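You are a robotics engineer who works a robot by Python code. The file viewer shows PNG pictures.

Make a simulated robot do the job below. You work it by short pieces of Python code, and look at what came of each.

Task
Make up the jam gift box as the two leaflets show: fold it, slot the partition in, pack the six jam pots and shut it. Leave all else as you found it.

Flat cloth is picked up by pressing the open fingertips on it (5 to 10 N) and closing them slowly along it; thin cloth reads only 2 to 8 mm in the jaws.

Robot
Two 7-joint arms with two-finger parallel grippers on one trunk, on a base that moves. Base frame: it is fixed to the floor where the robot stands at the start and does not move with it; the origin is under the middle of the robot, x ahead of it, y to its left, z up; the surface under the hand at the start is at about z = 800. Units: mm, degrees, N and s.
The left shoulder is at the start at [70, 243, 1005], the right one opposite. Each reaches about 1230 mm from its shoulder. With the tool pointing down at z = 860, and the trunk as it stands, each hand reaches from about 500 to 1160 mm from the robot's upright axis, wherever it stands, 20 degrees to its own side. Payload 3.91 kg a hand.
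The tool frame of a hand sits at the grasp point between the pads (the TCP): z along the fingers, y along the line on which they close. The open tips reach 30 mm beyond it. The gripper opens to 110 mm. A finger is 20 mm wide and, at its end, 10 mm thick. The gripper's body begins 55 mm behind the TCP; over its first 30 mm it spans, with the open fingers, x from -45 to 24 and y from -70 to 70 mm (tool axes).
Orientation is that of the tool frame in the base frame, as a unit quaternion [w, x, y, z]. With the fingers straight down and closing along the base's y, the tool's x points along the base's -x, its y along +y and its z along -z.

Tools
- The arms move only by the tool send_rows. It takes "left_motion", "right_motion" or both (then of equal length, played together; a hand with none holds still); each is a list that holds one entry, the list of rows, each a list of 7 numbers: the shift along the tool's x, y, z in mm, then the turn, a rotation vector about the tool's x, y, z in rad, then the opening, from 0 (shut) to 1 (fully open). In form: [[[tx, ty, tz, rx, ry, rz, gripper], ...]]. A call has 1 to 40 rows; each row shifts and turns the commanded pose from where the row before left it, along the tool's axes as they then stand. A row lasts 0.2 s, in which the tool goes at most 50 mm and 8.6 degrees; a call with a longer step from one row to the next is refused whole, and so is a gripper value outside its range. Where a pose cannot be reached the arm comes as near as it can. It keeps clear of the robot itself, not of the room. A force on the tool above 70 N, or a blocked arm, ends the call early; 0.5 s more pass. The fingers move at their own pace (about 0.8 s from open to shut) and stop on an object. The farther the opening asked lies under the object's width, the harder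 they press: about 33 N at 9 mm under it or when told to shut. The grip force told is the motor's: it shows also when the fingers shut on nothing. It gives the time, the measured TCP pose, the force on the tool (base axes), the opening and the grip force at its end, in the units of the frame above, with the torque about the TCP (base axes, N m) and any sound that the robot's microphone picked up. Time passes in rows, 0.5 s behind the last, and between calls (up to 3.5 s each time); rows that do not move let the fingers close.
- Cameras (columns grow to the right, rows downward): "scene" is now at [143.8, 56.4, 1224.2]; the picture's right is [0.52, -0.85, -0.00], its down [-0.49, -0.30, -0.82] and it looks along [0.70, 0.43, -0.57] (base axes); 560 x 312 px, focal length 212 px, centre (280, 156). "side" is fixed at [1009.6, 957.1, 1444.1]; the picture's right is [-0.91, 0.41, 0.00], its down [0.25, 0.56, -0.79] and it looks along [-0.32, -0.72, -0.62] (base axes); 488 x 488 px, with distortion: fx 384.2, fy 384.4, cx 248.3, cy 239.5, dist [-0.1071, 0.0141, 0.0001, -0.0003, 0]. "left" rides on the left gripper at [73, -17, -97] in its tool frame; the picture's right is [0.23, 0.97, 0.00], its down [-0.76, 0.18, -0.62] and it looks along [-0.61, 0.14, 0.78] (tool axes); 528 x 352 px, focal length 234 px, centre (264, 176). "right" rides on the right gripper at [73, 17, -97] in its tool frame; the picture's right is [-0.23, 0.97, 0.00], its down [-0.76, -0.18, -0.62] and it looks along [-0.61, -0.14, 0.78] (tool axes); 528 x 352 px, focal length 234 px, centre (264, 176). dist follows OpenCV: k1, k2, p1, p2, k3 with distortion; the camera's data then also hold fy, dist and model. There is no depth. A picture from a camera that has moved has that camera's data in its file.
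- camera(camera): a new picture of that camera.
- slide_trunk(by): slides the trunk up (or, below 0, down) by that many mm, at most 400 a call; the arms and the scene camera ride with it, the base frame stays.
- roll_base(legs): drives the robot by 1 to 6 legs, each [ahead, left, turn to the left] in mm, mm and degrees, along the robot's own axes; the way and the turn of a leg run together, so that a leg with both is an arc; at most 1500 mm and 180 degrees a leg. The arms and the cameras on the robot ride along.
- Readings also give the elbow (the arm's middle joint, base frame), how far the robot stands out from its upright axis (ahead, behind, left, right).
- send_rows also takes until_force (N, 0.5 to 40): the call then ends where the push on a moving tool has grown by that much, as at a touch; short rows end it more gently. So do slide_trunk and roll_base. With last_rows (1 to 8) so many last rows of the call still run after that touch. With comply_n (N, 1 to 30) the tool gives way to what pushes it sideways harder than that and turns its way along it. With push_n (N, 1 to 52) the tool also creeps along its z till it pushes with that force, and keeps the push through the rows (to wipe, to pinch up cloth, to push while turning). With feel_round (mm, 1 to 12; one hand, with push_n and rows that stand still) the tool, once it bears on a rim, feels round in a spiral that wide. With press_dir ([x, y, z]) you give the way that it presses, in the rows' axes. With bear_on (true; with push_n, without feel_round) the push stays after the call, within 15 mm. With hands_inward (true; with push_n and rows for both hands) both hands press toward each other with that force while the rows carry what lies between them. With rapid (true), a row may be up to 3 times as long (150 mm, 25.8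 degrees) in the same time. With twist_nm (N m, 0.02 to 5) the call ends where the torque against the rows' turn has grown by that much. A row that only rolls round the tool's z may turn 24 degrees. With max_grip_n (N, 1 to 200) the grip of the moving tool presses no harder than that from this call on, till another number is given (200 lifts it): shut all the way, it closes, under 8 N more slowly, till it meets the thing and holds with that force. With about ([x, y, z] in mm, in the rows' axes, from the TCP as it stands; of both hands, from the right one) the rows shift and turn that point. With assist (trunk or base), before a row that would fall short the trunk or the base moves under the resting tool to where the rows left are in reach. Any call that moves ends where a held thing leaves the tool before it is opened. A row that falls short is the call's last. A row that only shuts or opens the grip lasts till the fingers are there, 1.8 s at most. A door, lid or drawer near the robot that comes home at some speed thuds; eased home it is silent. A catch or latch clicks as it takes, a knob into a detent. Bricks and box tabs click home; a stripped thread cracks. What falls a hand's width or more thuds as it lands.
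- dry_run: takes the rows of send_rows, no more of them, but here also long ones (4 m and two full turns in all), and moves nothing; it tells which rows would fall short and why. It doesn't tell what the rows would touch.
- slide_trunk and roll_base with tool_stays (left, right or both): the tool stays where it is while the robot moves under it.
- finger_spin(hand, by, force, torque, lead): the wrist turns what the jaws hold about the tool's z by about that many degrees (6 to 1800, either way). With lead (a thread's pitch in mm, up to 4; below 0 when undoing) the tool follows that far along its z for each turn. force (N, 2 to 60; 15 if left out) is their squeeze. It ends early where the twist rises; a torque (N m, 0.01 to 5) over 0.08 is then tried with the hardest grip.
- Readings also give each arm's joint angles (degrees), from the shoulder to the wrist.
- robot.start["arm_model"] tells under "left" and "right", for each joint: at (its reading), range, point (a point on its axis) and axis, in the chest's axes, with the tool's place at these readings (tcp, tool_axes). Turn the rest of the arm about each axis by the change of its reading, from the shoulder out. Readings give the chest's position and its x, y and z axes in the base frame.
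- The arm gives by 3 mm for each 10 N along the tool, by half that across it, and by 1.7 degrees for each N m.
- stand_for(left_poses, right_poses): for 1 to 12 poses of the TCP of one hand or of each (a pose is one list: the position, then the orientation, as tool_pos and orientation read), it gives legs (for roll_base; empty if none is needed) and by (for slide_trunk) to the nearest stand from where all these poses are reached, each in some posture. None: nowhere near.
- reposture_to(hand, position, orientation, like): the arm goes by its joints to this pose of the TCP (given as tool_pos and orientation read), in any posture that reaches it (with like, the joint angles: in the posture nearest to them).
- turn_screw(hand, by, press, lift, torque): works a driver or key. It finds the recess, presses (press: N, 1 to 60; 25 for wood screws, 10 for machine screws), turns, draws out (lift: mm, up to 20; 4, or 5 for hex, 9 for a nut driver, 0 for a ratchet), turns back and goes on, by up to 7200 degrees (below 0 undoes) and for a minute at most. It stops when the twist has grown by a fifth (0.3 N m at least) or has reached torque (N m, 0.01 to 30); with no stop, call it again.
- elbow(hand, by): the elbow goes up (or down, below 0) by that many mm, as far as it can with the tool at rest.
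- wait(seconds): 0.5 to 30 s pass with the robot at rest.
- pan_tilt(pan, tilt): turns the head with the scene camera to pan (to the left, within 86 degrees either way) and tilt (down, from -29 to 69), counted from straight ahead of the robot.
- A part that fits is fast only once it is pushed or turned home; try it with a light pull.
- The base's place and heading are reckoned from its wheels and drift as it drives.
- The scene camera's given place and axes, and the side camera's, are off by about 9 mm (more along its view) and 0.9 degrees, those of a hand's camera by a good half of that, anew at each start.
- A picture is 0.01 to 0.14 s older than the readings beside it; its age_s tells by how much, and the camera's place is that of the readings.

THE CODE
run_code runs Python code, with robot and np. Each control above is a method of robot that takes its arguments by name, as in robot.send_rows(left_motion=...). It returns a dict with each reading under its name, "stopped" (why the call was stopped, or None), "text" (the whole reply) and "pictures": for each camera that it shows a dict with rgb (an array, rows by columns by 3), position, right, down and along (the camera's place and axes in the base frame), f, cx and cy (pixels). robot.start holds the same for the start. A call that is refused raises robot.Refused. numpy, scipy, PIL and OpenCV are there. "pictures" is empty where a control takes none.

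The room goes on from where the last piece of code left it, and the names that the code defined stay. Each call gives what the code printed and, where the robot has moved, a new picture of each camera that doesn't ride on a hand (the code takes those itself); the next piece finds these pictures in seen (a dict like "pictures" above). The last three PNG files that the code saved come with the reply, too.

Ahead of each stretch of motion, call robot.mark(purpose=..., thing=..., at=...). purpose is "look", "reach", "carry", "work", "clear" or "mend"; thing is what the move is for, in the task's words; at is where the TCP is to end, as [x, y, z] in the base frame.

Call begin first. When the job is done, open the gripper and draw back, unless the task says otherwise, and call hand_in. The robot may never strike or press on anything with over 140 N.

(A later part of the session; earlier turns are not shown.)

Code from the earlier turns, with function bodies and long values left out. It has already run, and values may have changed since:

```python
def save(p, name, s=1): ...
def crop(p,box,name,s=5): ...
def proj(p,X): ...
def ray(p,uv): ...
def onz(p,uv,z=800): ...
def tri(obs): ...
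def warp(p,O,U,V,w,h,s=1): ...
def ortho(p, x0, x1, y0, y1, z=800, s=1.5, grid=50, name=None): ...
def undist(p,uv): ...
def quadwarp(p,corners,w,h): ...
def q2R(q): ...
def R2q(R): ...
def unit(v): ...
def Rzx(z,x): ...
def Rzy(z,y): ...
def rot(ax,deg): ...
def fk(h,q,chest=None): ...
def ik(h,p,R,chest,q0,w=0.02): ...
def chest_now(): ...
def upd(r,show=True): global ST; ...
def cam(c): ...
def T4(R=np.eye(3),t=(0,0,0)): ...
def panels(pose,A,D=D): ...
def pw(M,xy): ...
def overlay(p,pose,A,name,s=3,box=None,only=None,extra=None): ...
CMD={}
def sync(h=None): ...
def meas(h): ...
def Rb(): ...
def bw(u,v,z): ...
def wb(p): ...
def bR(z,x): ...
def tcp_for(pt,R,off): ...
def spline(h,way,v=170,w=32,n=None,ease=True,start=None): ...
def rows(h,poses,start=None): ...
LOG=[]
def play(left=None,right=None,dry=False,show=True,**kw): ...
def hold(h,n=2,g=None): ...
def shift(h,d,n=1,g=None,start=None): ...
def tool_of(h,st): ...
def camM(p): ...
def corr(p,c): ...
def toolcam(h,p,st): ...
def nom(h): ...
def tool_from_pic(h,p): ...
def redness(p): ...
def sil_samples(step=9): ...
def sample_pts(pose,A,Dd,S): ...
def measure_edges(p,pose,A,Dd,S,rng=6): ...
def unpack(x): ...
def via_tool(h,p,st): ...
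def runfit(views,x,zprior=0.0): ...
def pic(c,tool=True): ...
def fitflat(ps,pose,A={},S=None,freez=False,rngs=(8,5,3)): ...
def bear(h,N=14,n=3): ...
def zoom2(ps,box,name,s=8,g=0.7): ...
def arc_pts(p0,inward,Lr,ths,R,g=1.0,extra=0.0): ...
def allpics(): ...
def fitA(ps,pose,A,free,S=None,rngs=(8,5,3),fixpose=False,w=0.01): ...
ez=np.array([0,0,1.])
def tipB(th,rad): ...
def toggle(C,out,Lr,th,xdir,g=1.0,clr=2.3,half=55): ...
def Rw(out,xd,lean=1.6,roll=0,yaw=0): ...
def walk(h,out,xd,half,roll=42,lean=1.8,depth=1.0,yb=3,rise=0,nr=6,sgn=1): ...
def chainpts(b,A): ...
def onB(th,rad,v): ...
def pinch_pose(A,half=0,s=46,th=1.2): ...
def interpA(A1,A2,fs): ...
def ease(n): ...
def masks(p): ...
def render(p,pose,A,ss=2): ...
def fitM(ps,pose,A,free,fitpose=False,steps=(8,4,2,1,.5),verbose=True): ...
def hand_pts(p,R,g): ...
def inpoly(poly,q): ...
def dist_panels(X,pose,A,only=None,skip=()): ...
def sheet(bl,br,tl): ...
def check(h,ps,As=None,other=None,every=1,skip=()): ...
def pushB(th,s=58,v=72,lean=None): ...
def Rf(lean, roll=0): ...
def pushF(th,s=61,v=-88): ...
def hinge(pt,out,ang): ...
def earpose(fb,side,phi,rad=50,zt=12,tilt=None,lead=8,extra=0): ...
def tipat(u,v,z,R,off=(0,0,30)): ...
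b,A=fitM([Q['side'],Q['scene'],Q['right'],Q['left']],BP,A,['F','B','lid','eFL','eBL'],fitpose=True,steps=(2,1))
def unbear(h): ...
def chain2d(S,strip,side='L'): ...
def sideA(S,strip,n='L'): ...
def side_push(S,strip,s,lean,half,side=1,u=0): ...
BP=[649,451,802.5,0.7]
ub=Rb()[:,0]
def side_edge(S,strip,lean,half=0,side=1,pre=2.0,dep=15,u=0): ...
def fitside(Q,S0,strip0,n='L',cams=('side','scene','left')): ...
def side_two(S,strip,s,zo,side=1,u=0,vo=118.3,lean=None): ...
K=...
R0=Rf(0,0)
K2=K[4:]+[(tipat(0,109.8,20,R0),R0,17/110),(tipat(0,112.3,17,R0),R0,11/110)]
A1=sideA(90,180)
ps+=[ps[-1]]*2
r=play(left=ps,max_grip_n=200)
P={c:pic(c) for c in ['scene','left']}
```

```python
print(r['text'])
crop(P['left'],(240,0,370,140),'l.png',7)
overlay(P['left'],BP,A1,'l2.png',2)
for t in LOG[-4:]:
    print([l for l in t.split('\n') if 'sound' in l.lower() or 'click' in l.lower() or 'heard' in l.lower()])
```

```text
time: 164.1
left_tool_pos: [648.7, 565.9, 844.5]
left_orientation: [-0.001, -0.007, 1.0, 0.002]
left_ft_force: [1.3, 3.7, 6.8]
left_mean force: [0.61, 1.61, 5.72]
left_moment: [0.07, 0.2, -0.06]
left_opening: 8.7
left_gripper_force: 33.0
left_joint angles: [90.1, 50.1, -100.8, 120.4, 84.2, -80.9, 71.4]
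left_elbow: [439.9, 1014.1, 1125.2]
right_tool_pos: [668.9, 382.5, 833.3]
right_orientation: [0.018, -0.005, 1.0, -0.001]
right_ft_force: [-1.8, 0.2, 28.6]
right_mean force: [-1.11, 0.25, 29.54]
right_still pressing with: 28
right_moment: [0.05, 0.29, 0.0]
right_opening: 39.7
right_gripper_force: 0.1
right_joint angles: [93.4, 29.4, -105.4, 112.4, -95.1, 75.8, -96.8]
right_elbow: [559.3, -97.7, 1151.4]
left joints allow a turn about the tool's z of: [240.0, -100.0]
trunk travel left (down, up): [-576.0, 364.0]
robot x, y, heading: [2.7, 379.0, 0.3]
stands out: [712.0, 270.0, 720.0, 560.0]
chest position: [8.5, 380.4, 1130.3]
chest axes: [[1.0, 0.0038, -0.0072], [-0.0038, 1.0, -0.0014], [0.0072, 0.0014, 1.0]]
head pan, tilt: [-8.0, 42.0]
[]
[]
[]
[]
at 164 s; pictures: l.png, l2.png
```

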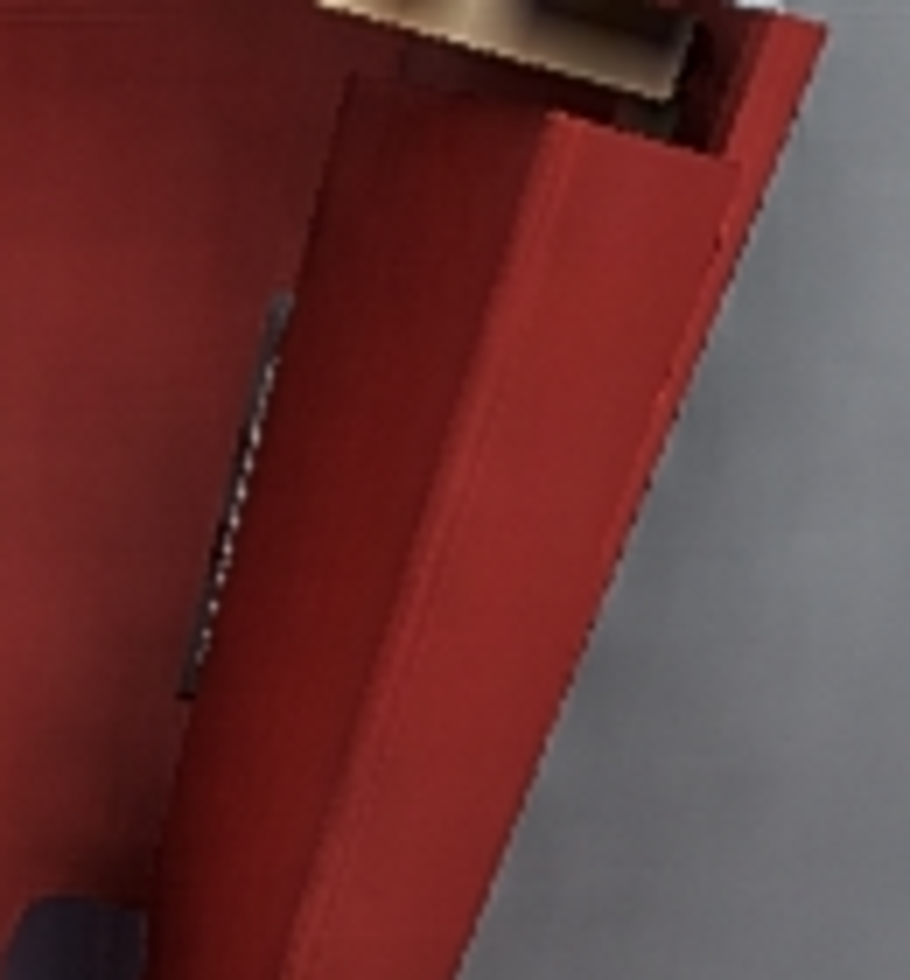

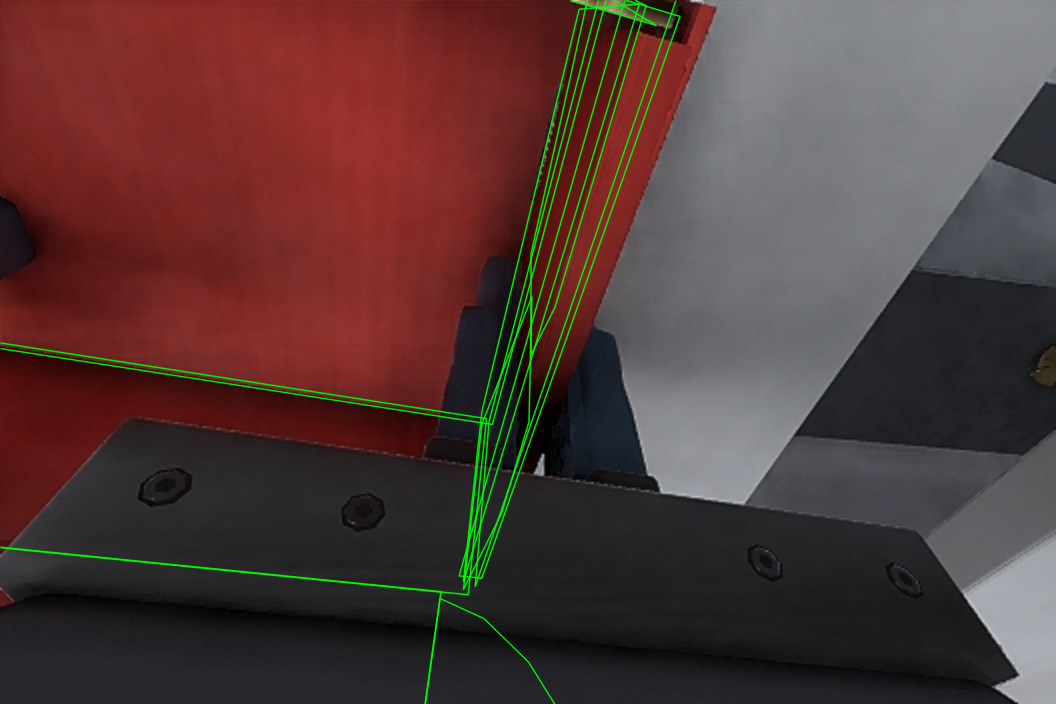

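```python
ps=shift('left',[0,0,-10],4)+[]
ps+=[ps[-1]]*1
robot.mark(purpose='work',thing='tabs of the left inner wall',at=ps[-1][0].tolist())
r=play(left=ps,max_grip_n=18)
print([l for l in r['text'].split('\n') if not l.startswith(('left_','right_'))])
P={c:pic(c) for c in ['left']}
crop(P['left'],(240,0,370,140),'l.png',7)
```

```text
t=165.5 stop=None
 l: p=[648.8, 565.2, 839.8] F=[-0.8, 1.2, 19.4] M=[0.05, 0.03, -0.01] o=9.9 g=18.8 q=[90, 50, -101, 120, 84, -81, 71]
 r: p=[668.9, 382.4, 833.3] F=[-1.1, 0.1, 28.3] M=[0.07, 0.28, 0.03] o=39.7 g=0.2 q=[93, 29, -105, 112, -95, 76, -97]
  > left joints allow a turn about the tool's z of: [240.0, -100.0]
  > heard: click, click
   left err [1.2 1.7 9.3] 0.3 box [  1.2 114.2  37.3]
['time: 165.5', "left joints allow a turn about the tool's z of: [240.0, -100.0]", 'trunk travel left (down, up): [-576.0, 364.0]', 'robot x, y, heading: [2.6, 379.1, 0.3]', 'stands out: [712.0, 270.0, 720.0, 560.0]', 'chest position: [7.3, 381.0, 1129.2]', 'chest axes: [[1.0, 0.0038, -0.006], [-0.0038, 1.0, -0.0011], [0.006, 0.0011, 1.0]]', 'head pan, tilt: [-8.0, 42.0]', 'heard: click, click']
at 165 s; pictures: scene, side, l.png
```

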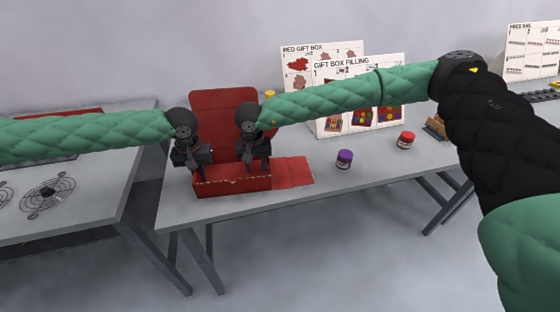

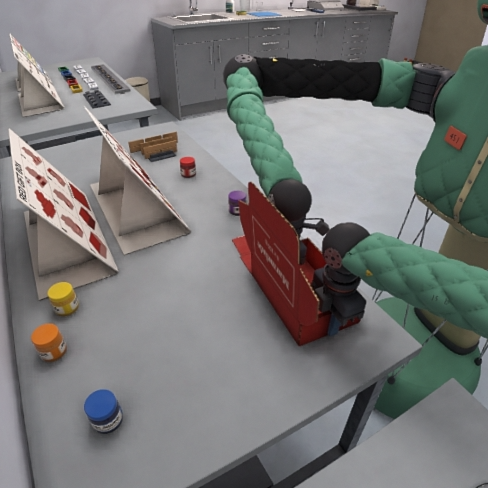

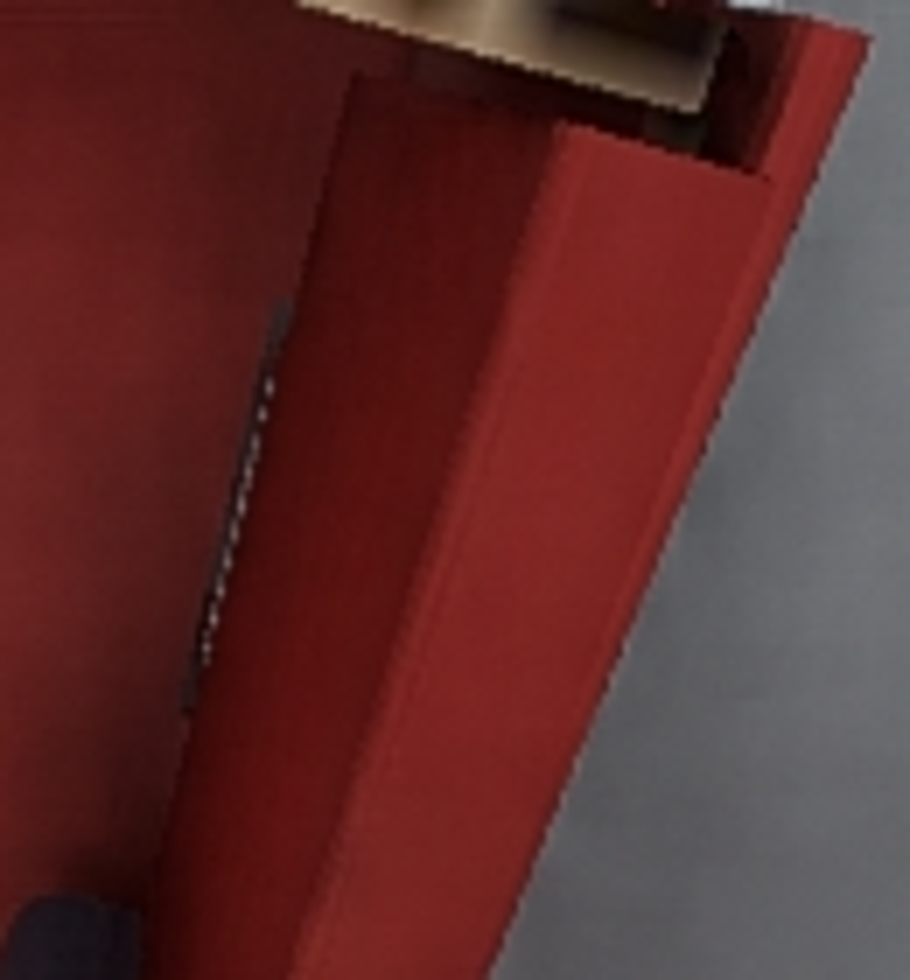

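```python
BP=[649.2,452.8,803.0,0.7]
A.update(SL=90,rL=90,iL=90,eFL=90,eBL=90,B=88)
unbear('right')
def heel(v,z,lean,half=0,side=-1,u=0):
    R=Rf(0,side*lean); return (tcp_for(bw(u,v,z),R,[0,-side*(half+10),30]),R,half/55)
pr,Rr,gr=CMD['right']
wayR=[(pr+ez*45,Rr,0.2),(tipat(12,-85,92,Rf(0,-3)),Rf(0,-3),0.0),heel(-190,125,20),heel(-265,112,33),heel(-272,80,35),heel(-262,66,35),heel(-238,64,35)]
R1=spline('right',wayR,v=150,w=32); n1=len(R1); print(n1)
pl,Rl,gl=CMD['left']; pl0=pl+ez*7.5; piv=bw(0,119,-2.5)+(pl0-meas('left')[0])*np.array([1,1,0])
def tiltL(t,dz=0):
    Q=rot(ub,-t); return (piv+Q@(pl0-piv)+ez*dz,Q@Rl,0.0)
i0=next(i for i,q in enumerate(R1) if wb(q[0])[1]<-215); print(i0)
tt=np.interp(np.arange(n1),[0,i0-2,i0-1,i0+3,i0+4,n1],[0,0,1.5,12.5,14,14])
L1=[tiltL(t,-7.5*max(0,1-(i+1)/3)) for i,t in enumerate(tt)]
def tiltpose(t):
    Q=rot(ub,-t); o=bw(0,119,-2.5); p=o+Q@(np.array(BP[:3])-o); return [p[0],p[1],p[2],BP[3],0,-t]
POT=dict(purple=(657,68),red=(728,-210),blue=(1105,568),orange=(1185,378),yellow=(1150,268))
def potd(X,c,r=29,h=62):
    return np.hypot(np.maximum(np.hypot(X[:,0]-c[0],X[:,1]-c[1])-r,0),np.maximum(X[:,2]-800.5-h,0)).min()
for i,(q,t) in enumerate(zip(R1,tt)):
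    X=np.concatenate(list(hand_pts(*q).values()))
    print(i,np.round(wb(q[0])),round(t,1),dist_panels(X,tiltpose(t),A),round(potd(X,POT['purple'])))
check('right',R1,other=L1,every=3)
play(left=L1,right=R1,dry=True)
```

```text
15
8
0 [ 19. -71.  31.] 0.0 (1, 'base') 217
1 [ 19. -71.  53.] 0.0 (12, 'lid') 221
2 [ 18. -72.  84.] 0.0 (11, 'lid') 227
3 [ 14. -82. 114.] 0.0 (13, 'tuck') 229
4 [ 10. -95. 128.] 0.0 (15, 'dR') 219
5 [   7. -120.  137.] 0.0 (17, 'dR') 199
6 [   3. -153.  145.] 0.0 (24, 'dR') 174
7 [   1. -186.  149.] 1.5 (37, 'dR') 149
8 [  -0. -217.  150.] 4.2 (53, 'dR') 128
9 [  -0. -251.  146.] 7.0 (69, 'iR') 107
10 [  -0. -281.  138.] 9.8 (48, 'iR') 90
11 [   0. -294.  121.] 12.5 (28, 'iR') 69
12 [  -0. -294.   90.] 14.0 (27, 'iR') 35
13 [  -0. -275.   83.] 14.0 (10, 'iR') 29
14 [   0. -263.   83.] 14.0 (2, 'iR') 29
0 [ 19 -71  31] fing (1, 'base') body (13, 'lid') cam (47, 'F') arm (7, 'lid') hands 41 leaf 244 zmin 3 q [93, 29, -106, 111, -95, 76, -97] 
3 [ 14 -82 114] fing (31, 'eBR') body (13, 'tuck') cam (115, 'dR') arm (19, 'tuck') hands 60 leaf 259 zmin 86 q [97, 32, -101, 113, -87, 79, -100] 
6 [   3 -153  145] fing (52, 'dR') body (24, 'dR') cam (130, 'dR') arm (86, 'tuck') hands 153 leaf 226 zmin 116 q [96, 44, -97, 118, -84, 73, -107] 
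9 [   0 -251  146] fing (89, 'dR') body (77, 'dR') cam (165, 'dR') arm (173, 'dR') hands 281 leaf 195 zmin 117 q [92, 58, -94, 120, -77, 66, -122] 
12 [   0 -294   90] fing (65, 'iR') body (113, 'dR') cam (180, 'iR') arm (203, 'dR') hands 335 leaf 161 zmin 62 q [85, 64, -94, 119, -72, 57, -134] 
14 [   0 -263   83] fing (53, 'iR') body (86, 'dR') cam (157, 'iR') arm (173, 'dR') hands 306 leaf 159 zmin 55 q [85, 62, -94, 119, -74, 55, -130] 
every row is in reach
at 165 s; pictures: scene, side
```

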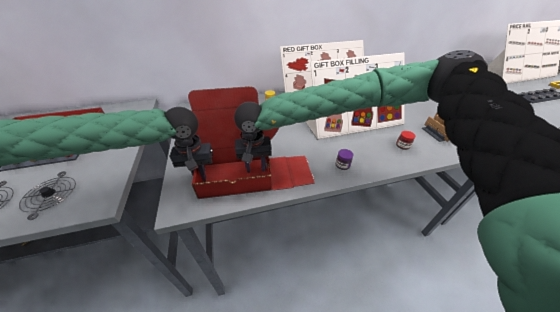

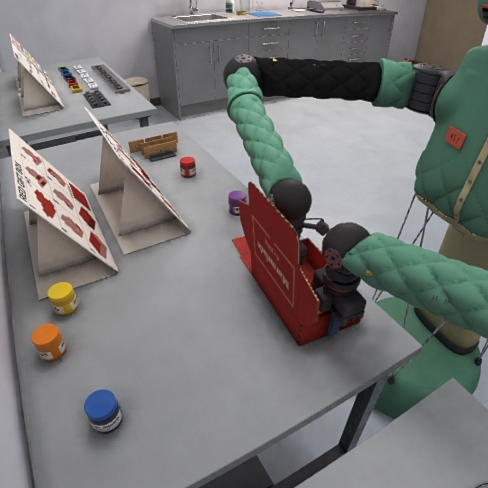

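```python
wayR=[(pr+ez*45-ub*6,Rr,0.2),(tipat(4,-85,92,Rf(0,-3)),Rf(0,-3),0.0),heel(-190,122,20),heel(-262,108,33),heel(-272,68,35)]
R1=spline('right',wayR,v=140,w=32); n1=len(R1)
i0=next(i for i,q in enumerate(R1) if wb(q[0])[1]<-215); print(n1,i0)
tt=np.interp(np.arange(n1),[0,i0-3,i0-2,n1-2,n1-1],[0,0,1.2,13,14])
L1=[tiltL(t,-7.5*max(0,1-(i+1)/3)) for i,t in enumerate(tt)]
print([dist_panels(np.concatenate(list(hand_pts(*q).values())),tiltpose(t),A)[0] for q,t in zip(R1,tt)])
robot.mark(purpose='reach',thing='right side wall of the box',at=R1[-1][0].tolist())
r=play(left=L1,right=R1,max_grip_n=200)
P={c:pic(c) for c in ['scene','side','right']}
overlay(P['scene'],tiltpose(14),A,'sc.png',5,box=(140,70,360,210))
overlay(P['right'],tiltpose(14),A,'r.png',2,only=['SR','iR','base'])
overlay(P['side'],tiltpose(14),A,'s.png',4,box=(190,130,420,370))
```

```text
15 9
[0, 15, 18, 20, 21, 22, 22, 25, 46, 56, 64, 46, 31, 22, 32]
t=169.6 stop=None
 l: p=[648.1, 574.1, 840.3] F=[-0.1, 0.2, -0.2] M=[0.06, 0.03, -0.02] o=9.1 g=32.6 q=[85, 56, -96, 121, 88, -70, 64]
 r: p=[652.8, 153.9, 887.0] F=[-0.6, 0.5, 0.6] M=[0.03, -0.01, 0.0] o=0.0 g=23.0 q=[84, 66, -93, 120, -73, 56, -134]
  > left joints allow a turn about the tool's z of: [230.0, -100.0]
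  > right joints allow a turn about the tool's z of: [320.0, -40.0]
   left err [0.6 1.3 1.8] 0.3 box [  0.4 121.3  37.3]
   right err [-0.  -1.5 -2.8] 0.5 box [  -0.1 -298.9   84. ]
at 170 s; pictures: scene, side, sc.png, r.png, s.png
```

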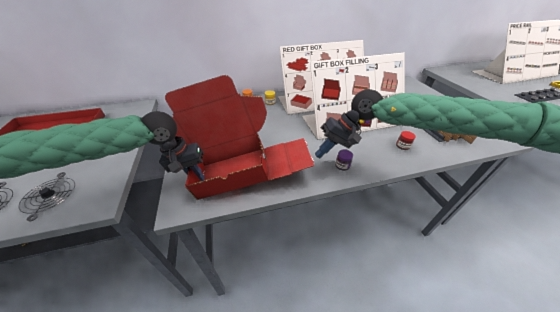

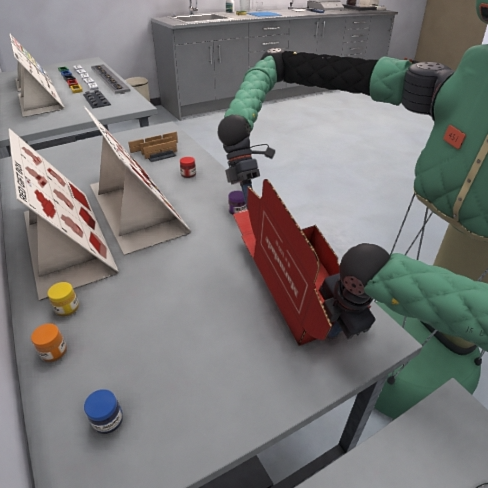

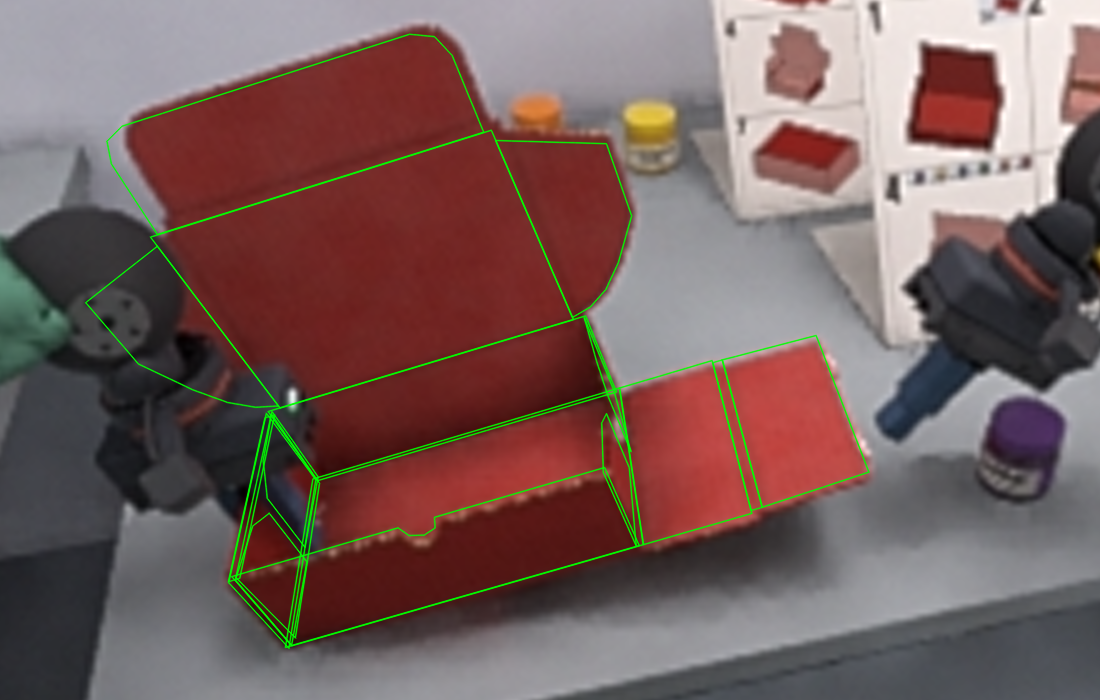

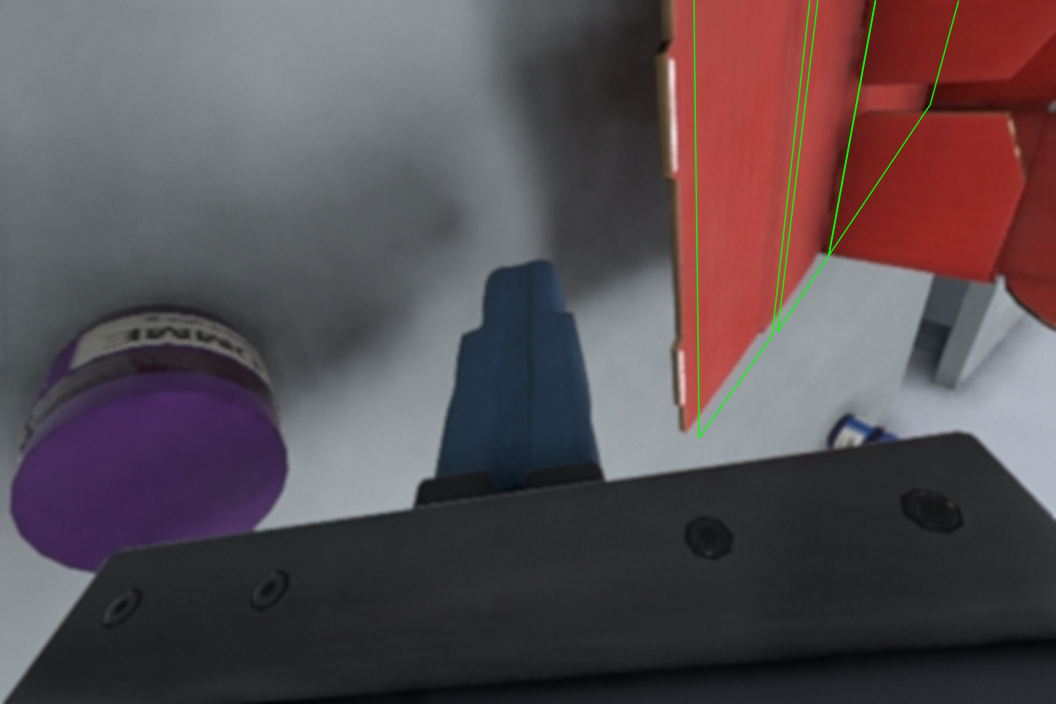

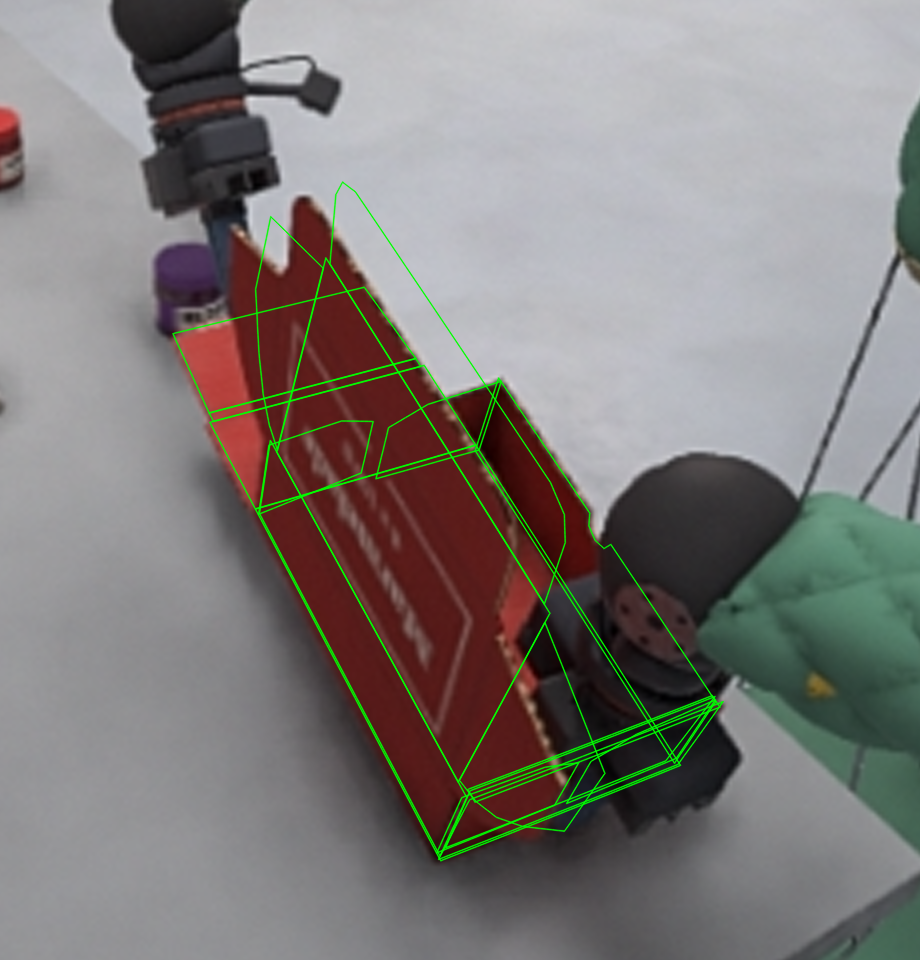

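```python
A.update(B=84,lid=1)
wayR=[heel(-238,64,35),heel(-217,63,36),heel(-190,83,38,8),heel(-143,105,40,25),side_push(86,35,36,40,33,-1),side_push(88,55,40,41,33,-1)]
Ra=spline('right',wayR[:1],n=3,ease=False); Rb_=spline('right',wayR[1:2],n=5,ease=False,start=Ra[-1]); Rc=spline('right',wayR[2:],v=75,w=25,start=Rb_[-1],ease=False)
R1=Ra+Rb_+Rc; n1=len(R1)
tt=np.interp(np.arange(n1),[0,2,3,6,7,8,n1],[14,14,12,3,0.8,0,0])
L1=[tiltL(t,-4*min(max(i-7,0)/2,1)) for i,t in enumerate(tt)]
print(n1,[round(potd(np.concatenate(list(hand_pts(*q).values())),POT['purple'])) for q in R1])
check('right',R1,other=L1,every=4,skip=('SR','iR','rR'))
robot.mark(purpose='work',thing='right side wall of the box',at=R1[-1][0].tolist())
r=play(left=L1,right=R1)
P={c:pic(c) for c in ['scene','side','right','left']}
A1=sideA(88,55,'R')
overlay(P['scene'],BP,A1,'sc.png',6,box=(150,80,330,210))
overlay(P['right'],BP,A1,'r.png',2,only=['SR','iR','base','F'])
save(P['left'],'l.png',2)
```

```text
17 [31, 30, 29, 29, 30, 31, 33, 35, 47, 59, 72, 83, 93, 101, 110, 119, 128]
0 [   0 -286   86] fing (135, 'dR') body (114, 'dR') cam (172, 'iR') arm (201, 'dR') hands 328 leaf 158 zmin 58 q [84, 63, -93, 119, -73, 56, -133] 
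4 [   0 -255   82] fing (109, 'eBR') body (90, 'dR') cam (152, 'iR') arm (173, 'dR') hands 288 leaf 160 zmin 55 q [84, 61, -94, 119, -75, 55, -129] 
8 [   0 -232   90] fing (84, 'eBR') body (77, 'dR') cam (147, 'iR') arm (158, 'dR') hands 244 leaf 163 zmin 60 q [84, 59, -93, 120, -75, 53, -128] 
12 [   0 -182  105] fing (46, 'eBR') body (56, 'dR') cam (149, 'iR') arm (125, 'dR') hands 176 leaf 180 zmin 61 q [85, 55, -93, 120, -76, 50, -124] 
16 [   0 -129  100] fing (13, 'eBR') body (39, 'dR') cam (121, 'F') arm (86, 'dR') hands 118 leaf 200 zmin 51 q [84, 50, -93, 119, -79, 48, -118] 
t=173.5 stop=None
 l: p=[649.2, 564.8, 840.4] F=[1.8, 2.5, 11.0] M=[0.09, 0.64, -0.07] o=9.1 g=33.1 q=[87, 50, -99, 120, 82, -81, 71]
 r: p=[649.4, 323.4, 900.6] F=[0.7, -2.2, 1.6] M=[0.08, -0.02, -0.01] o=65.0 g=0.1 q=[84, 51, -93, 120, -81, 47, -118]
  > left joints allow a turn about the tool's z of: [240.0, -100.0]
  > right joints allow a turn about the tool's z of: [340.0, -50.0]
   left err [1.6 1.3 6.4] 0.4 box [  1.4 112.   37.4]
   right err [-1.4 -0.5 -1.9] 0.4 box [  -1.4 -129.4   97.6]
at 173 s; pictures: scene, side, sc.png, r.png, l.png
```

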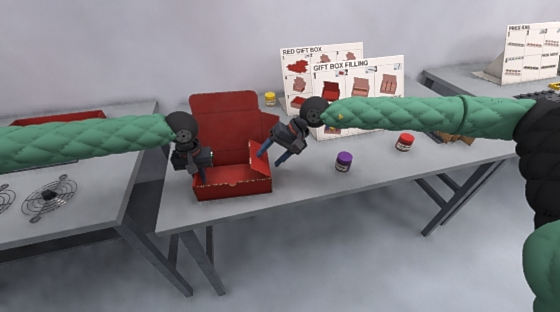

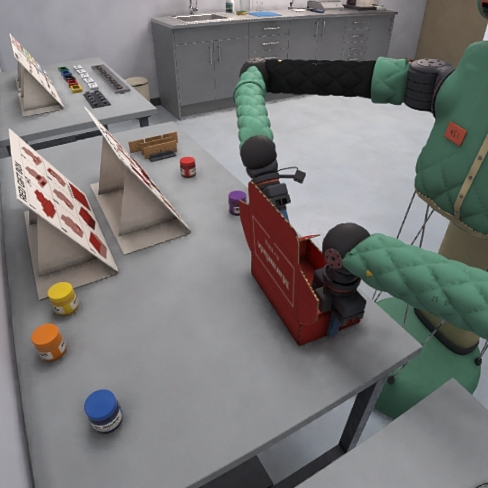

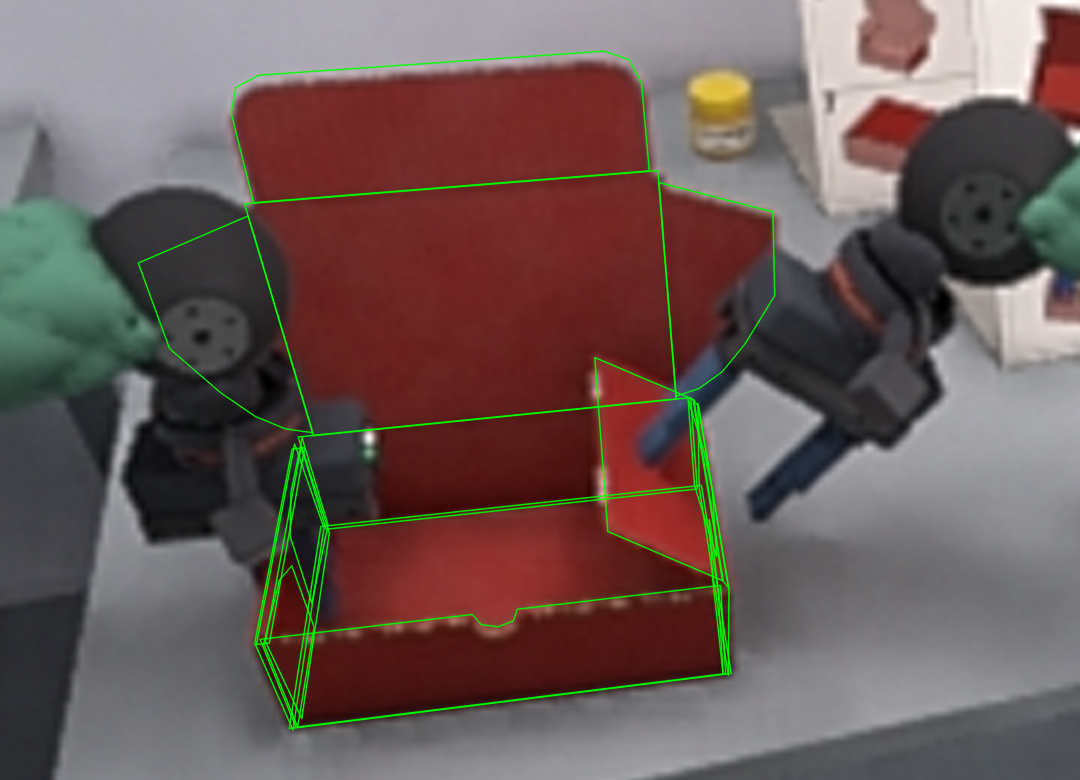

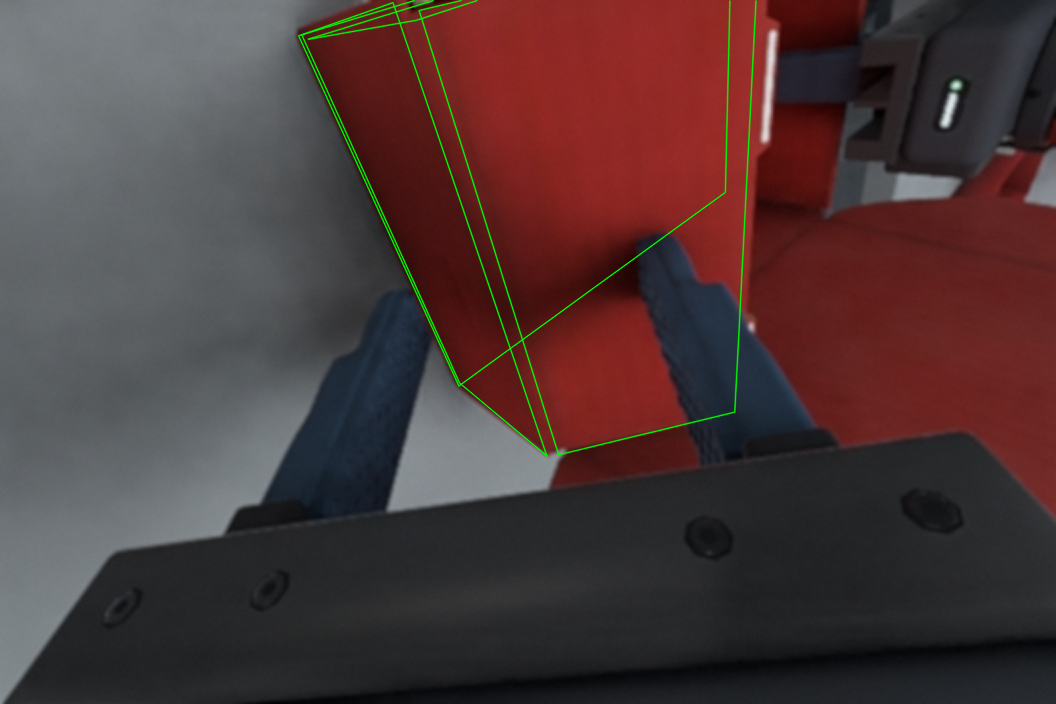

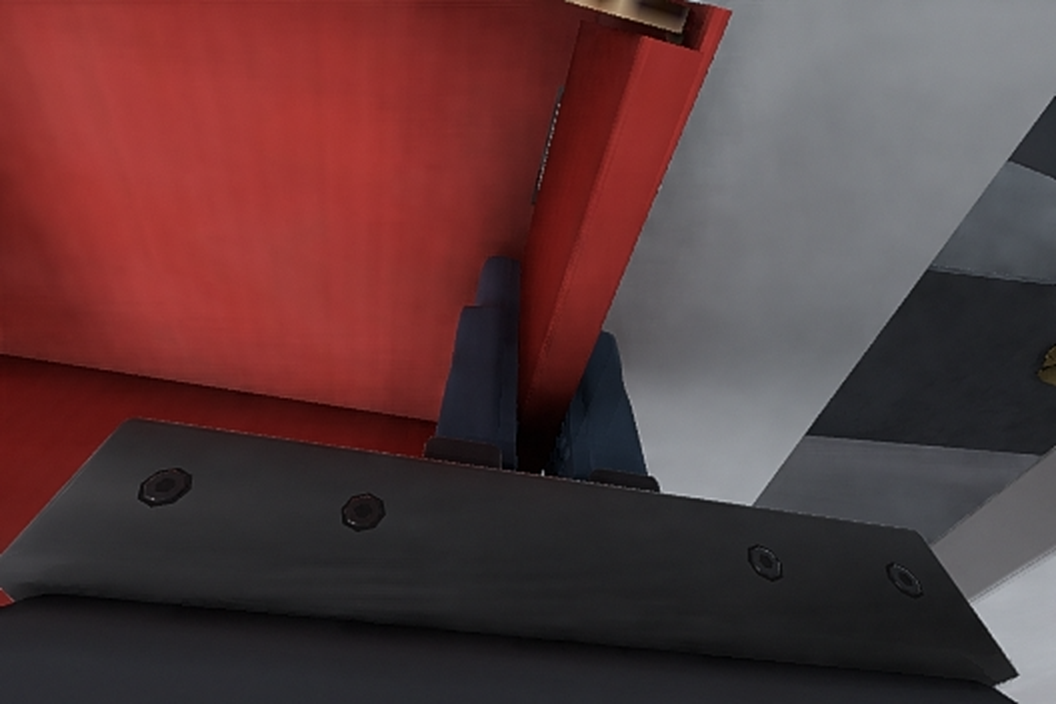

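```python
KR=[side_two(89,72,40,54,-1),side_two(89.5,92,40,50,-1),side_two(90,112,40,46,-1),side_two(90,135,40,42,-1),(tipat(0,-102.8,26,R0),R0,33/110),(tipat(0,-103.0,10,R0),R0,32/110)]
ps=spline('right',KR,v=45,w=22)
ps+=[(tipat(0,-v,10,R0),R0,w/110) for v,w in [(104,28),(106.5,22),(109,15),(111,8),(112.5,0)]]
ps+=[ps[-1]]*1
check('right',ps,every=5,skip=('SR','iR','rR'))
robot.mark(purpose='work',thing='right inner wall of the box',at=ps[-1][0].tolist())
r=play(right=ps,max_grip_n=200)
print(r['right_opening'])
if r['stopped'] is None and r['right_opening']<11.5 and 'click' not in r['text']:
    ps=shift('right',[0,0,-10],4); ps+=[ps[-1]]
    robot.mark(purpose='work',thing='tabs of the right inner wall',at=ps[-1][0].tolist())
    r=play(right=ps,max_grip_n=18)
P={c:pic(c) for c in ['scene','side','right','left']}
A1=sideA(90,180,'R')
overlay(P['scene'],BP,A1,'sc.png',6,box=(150,80,330,210))
save(P['right'],'r.png',2)
```

```text
0 [   0 -125   98] fing (10, 'eBR') body (38, 'dR') cam (118, 'F') arm (82, 'dR') hands 115 leaf 202 zmin 51 q [84, 49, -94, 119, -80, 48, -117] 
5 [   0 -106   87] fing (0, 'eBR') body (38, 'dR') cam (102, 'F') arm (66, 'dR') hands 104 leaf 223 zmin 48 q [90, 42, -99, 118, -88, 60, -106] 
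10 [   0 -100   73] fing (0, 'eBR') body (40, 'dR') cam (92, 'F') arm (50, 'tuck') hands 72 leaf 242 zmin 45 q [96, 33, -105, 115, -90, 75, -99] 
15 [   0 -103   40] fing (0, 'eBR') body (30, 'eBR') cam (59, 'F') arm (43, 'tuck') hands 74 leaf 231 zmin 12 q [94, 32, -107, 114, -93, 75, -98] 
20 [   0 -113   40] fing (1, 'eFR') body (30, 'eBR') cam (59, 'F') arm (43, 'lid') hands 83 leaf 225 zmin 12 q [95, 33, -108, 115, -93, 75, -99] 
21 [   0 -113   40] fing (1, 'eFR') body (30, 'eBR') cam (59, 'F') arm (43, 'lid') hands 83 leaf 225 zmin 12 q [95, 33, -108, 115, -93, 75, -99] 
t=176.8 stop=stopped in row 15 (right hand): the held thing left the tool; the commanded pose is now the measured one
 l: p=[649.3, 565.3, 840.2] F=[0.9, -0.1, 2.0] M=[-0.11, 0.14, -0.07] o=9.1 g=32.9 q=[88, 50, -100, 121, 82, -80, 71]
 r: p=[649.3, 350.9, 855.6] F=[0.1, 0.7, -1.2] M=[0.04, 0.0, -0.04] o=32.4 g=2.2 q=[96, 33, -106, 116, -93, 76, -97]
  > right joints allow a turn about the tool's z of: [270.0, -70.0]
  > stopped in row 15 (right hand): the held thing left the tool; the commanded pose is now the measured one
   right err [0. 0. 0.] 0.0 box [  -1.1 -101.9   52.6]
32.4
at 177 s; pictures: scene, side, sc.png, r.png
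```

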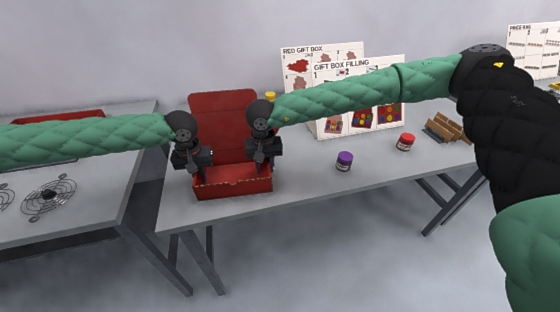

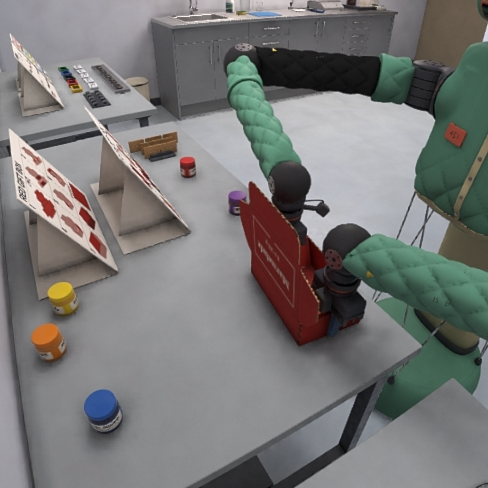

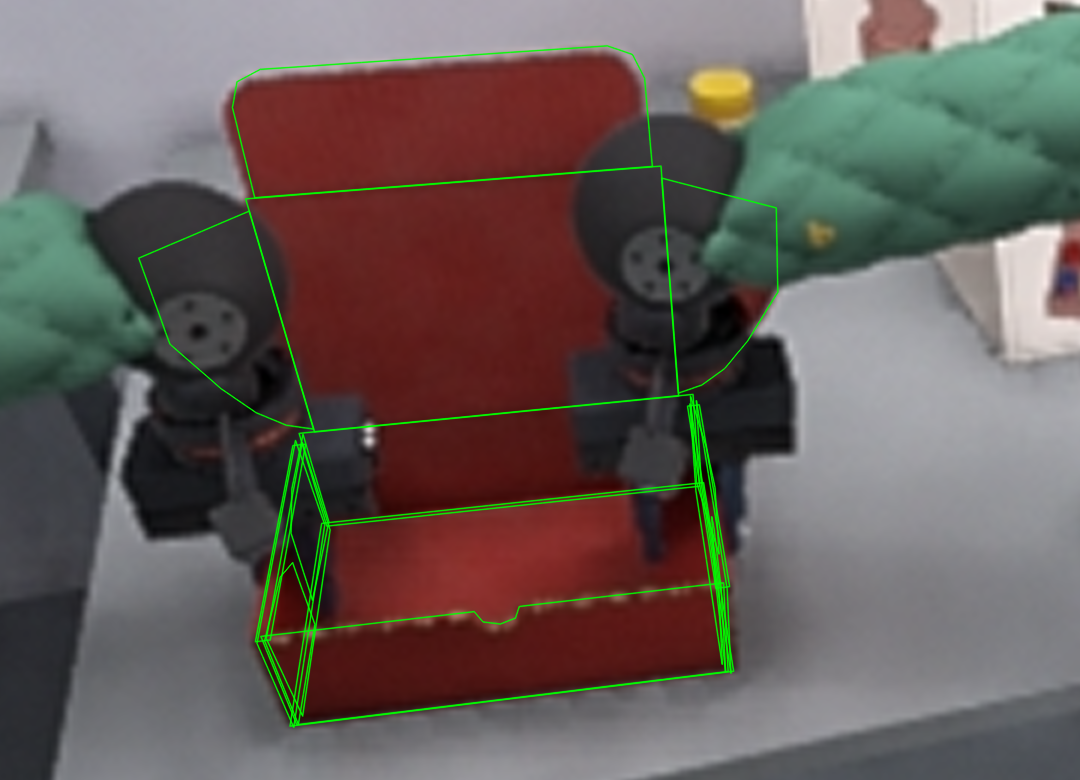

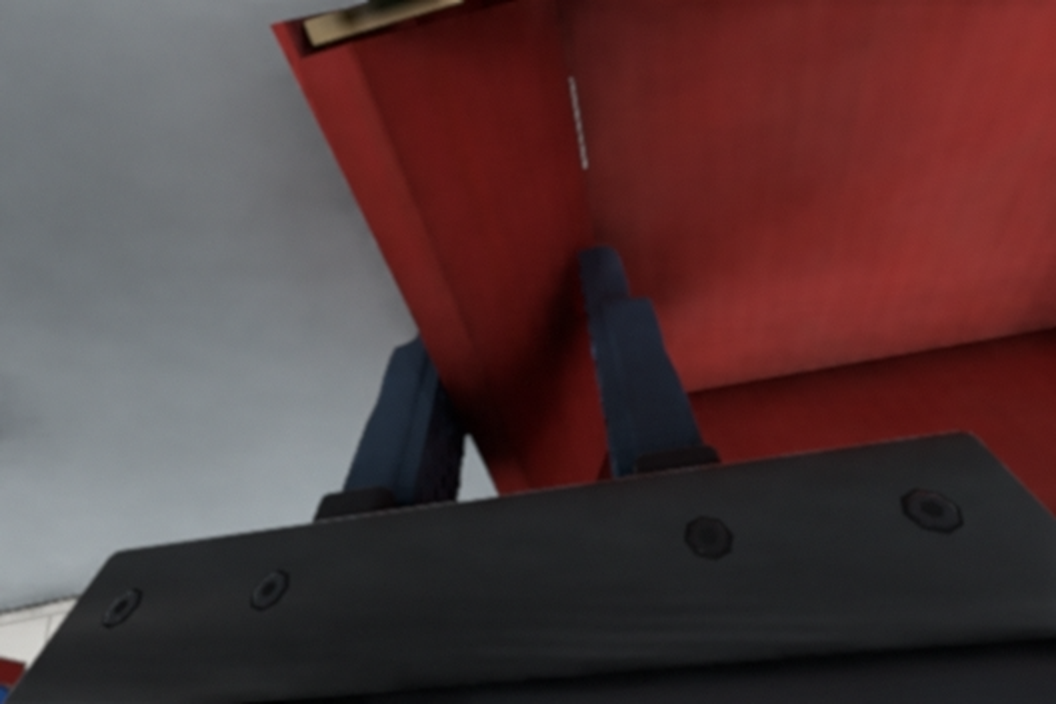

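```python
sync(); CMD['right']=(CMD['right'][0],CMD['right'][1],32/110); CMD['left']=(CMD['left'][0],CMD['left'][1],0.0)
ps=spline('right',[(tipat(0,-103.0,10,R0),R0,32/110)],n=2)
ps+=[(tipat(0,-v,10,R0),R0,w/110) for v,w in [(104,28),(106.5,22),(109,15),(111,8),(112.5,0)]]
ps+=[ps[-1]]*1
robot.mark(purpose='work',thing='right inner wall of the box',at=ps[-1][0].tolist())
r=play(right=ps,max_grip_n=200)
if r['stopped'] is None and r['right_opening']<11.5 and 'click' not in r['text']:
    ps=shift('right',[0,0,-10],4); ps+=[ps[-1]]
    robot.mark(purpose='work',thing='tabs of the right inner wall',at=ps[-1][0].tolist())
    r=play(right=ps,max_grip_n=18)
P={c:pic(c) for c in ['scene','side','right','left']}
overlay(P['scene'],BP,A1,'sc.png',6,box=(150,80,330,210))
save(P['right'],'r.png',2)
```

```text
t=179.1 stop=None
 l: p=[649.6, 565.9, 839.2] F=[-1.0, 1.1, -0.1] M=[0.01, -0.43, -0.04] o=9.1 g=32.3 q=[88, 50, -100, 120, 82, -80, 71]
 r: p=[649.3, 339.9, 847.0] F=[0.0, -3.2, 7.0] M=[-0.05, 0.17, 0.03] o=8.7 g=32.8 q=[95, 34, -107, 116, -94, 75, -98]
  > right joints allow a turn about the tool's z of: [270.0, -70.0]
   right err [-1.3 -0.4  4. ] 0.3 box [  -1.3 -112.9   44. ]
t=180.2 stop=None
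 l: p=[649.5, 565.9, 839.2] F=[0.1, 0.5, -0.5] M=[0.05, -0.42, 0.11] o=9.1 g=33.1 q=[88, 50, -100, 120, 82, -80, 71]
 r: p=[649.9, 339.7, 840.8] F=[-1.7, -2.3, 19.8] M=[-0.07, 0.0, 0.05] o=9.5 g=18.8 q=[94, 34, -108, 116, -94, 75, -98]
  > right joints allow a turn about the tool's z of: [270.0, -70.0]
  > heard: click, click
   right err [-0.7 -0.6  7.8] 0.4 box [  -0.7 -113.1   37.8]
at 180 s; pictures: scene, side, sc.png, r.png
```

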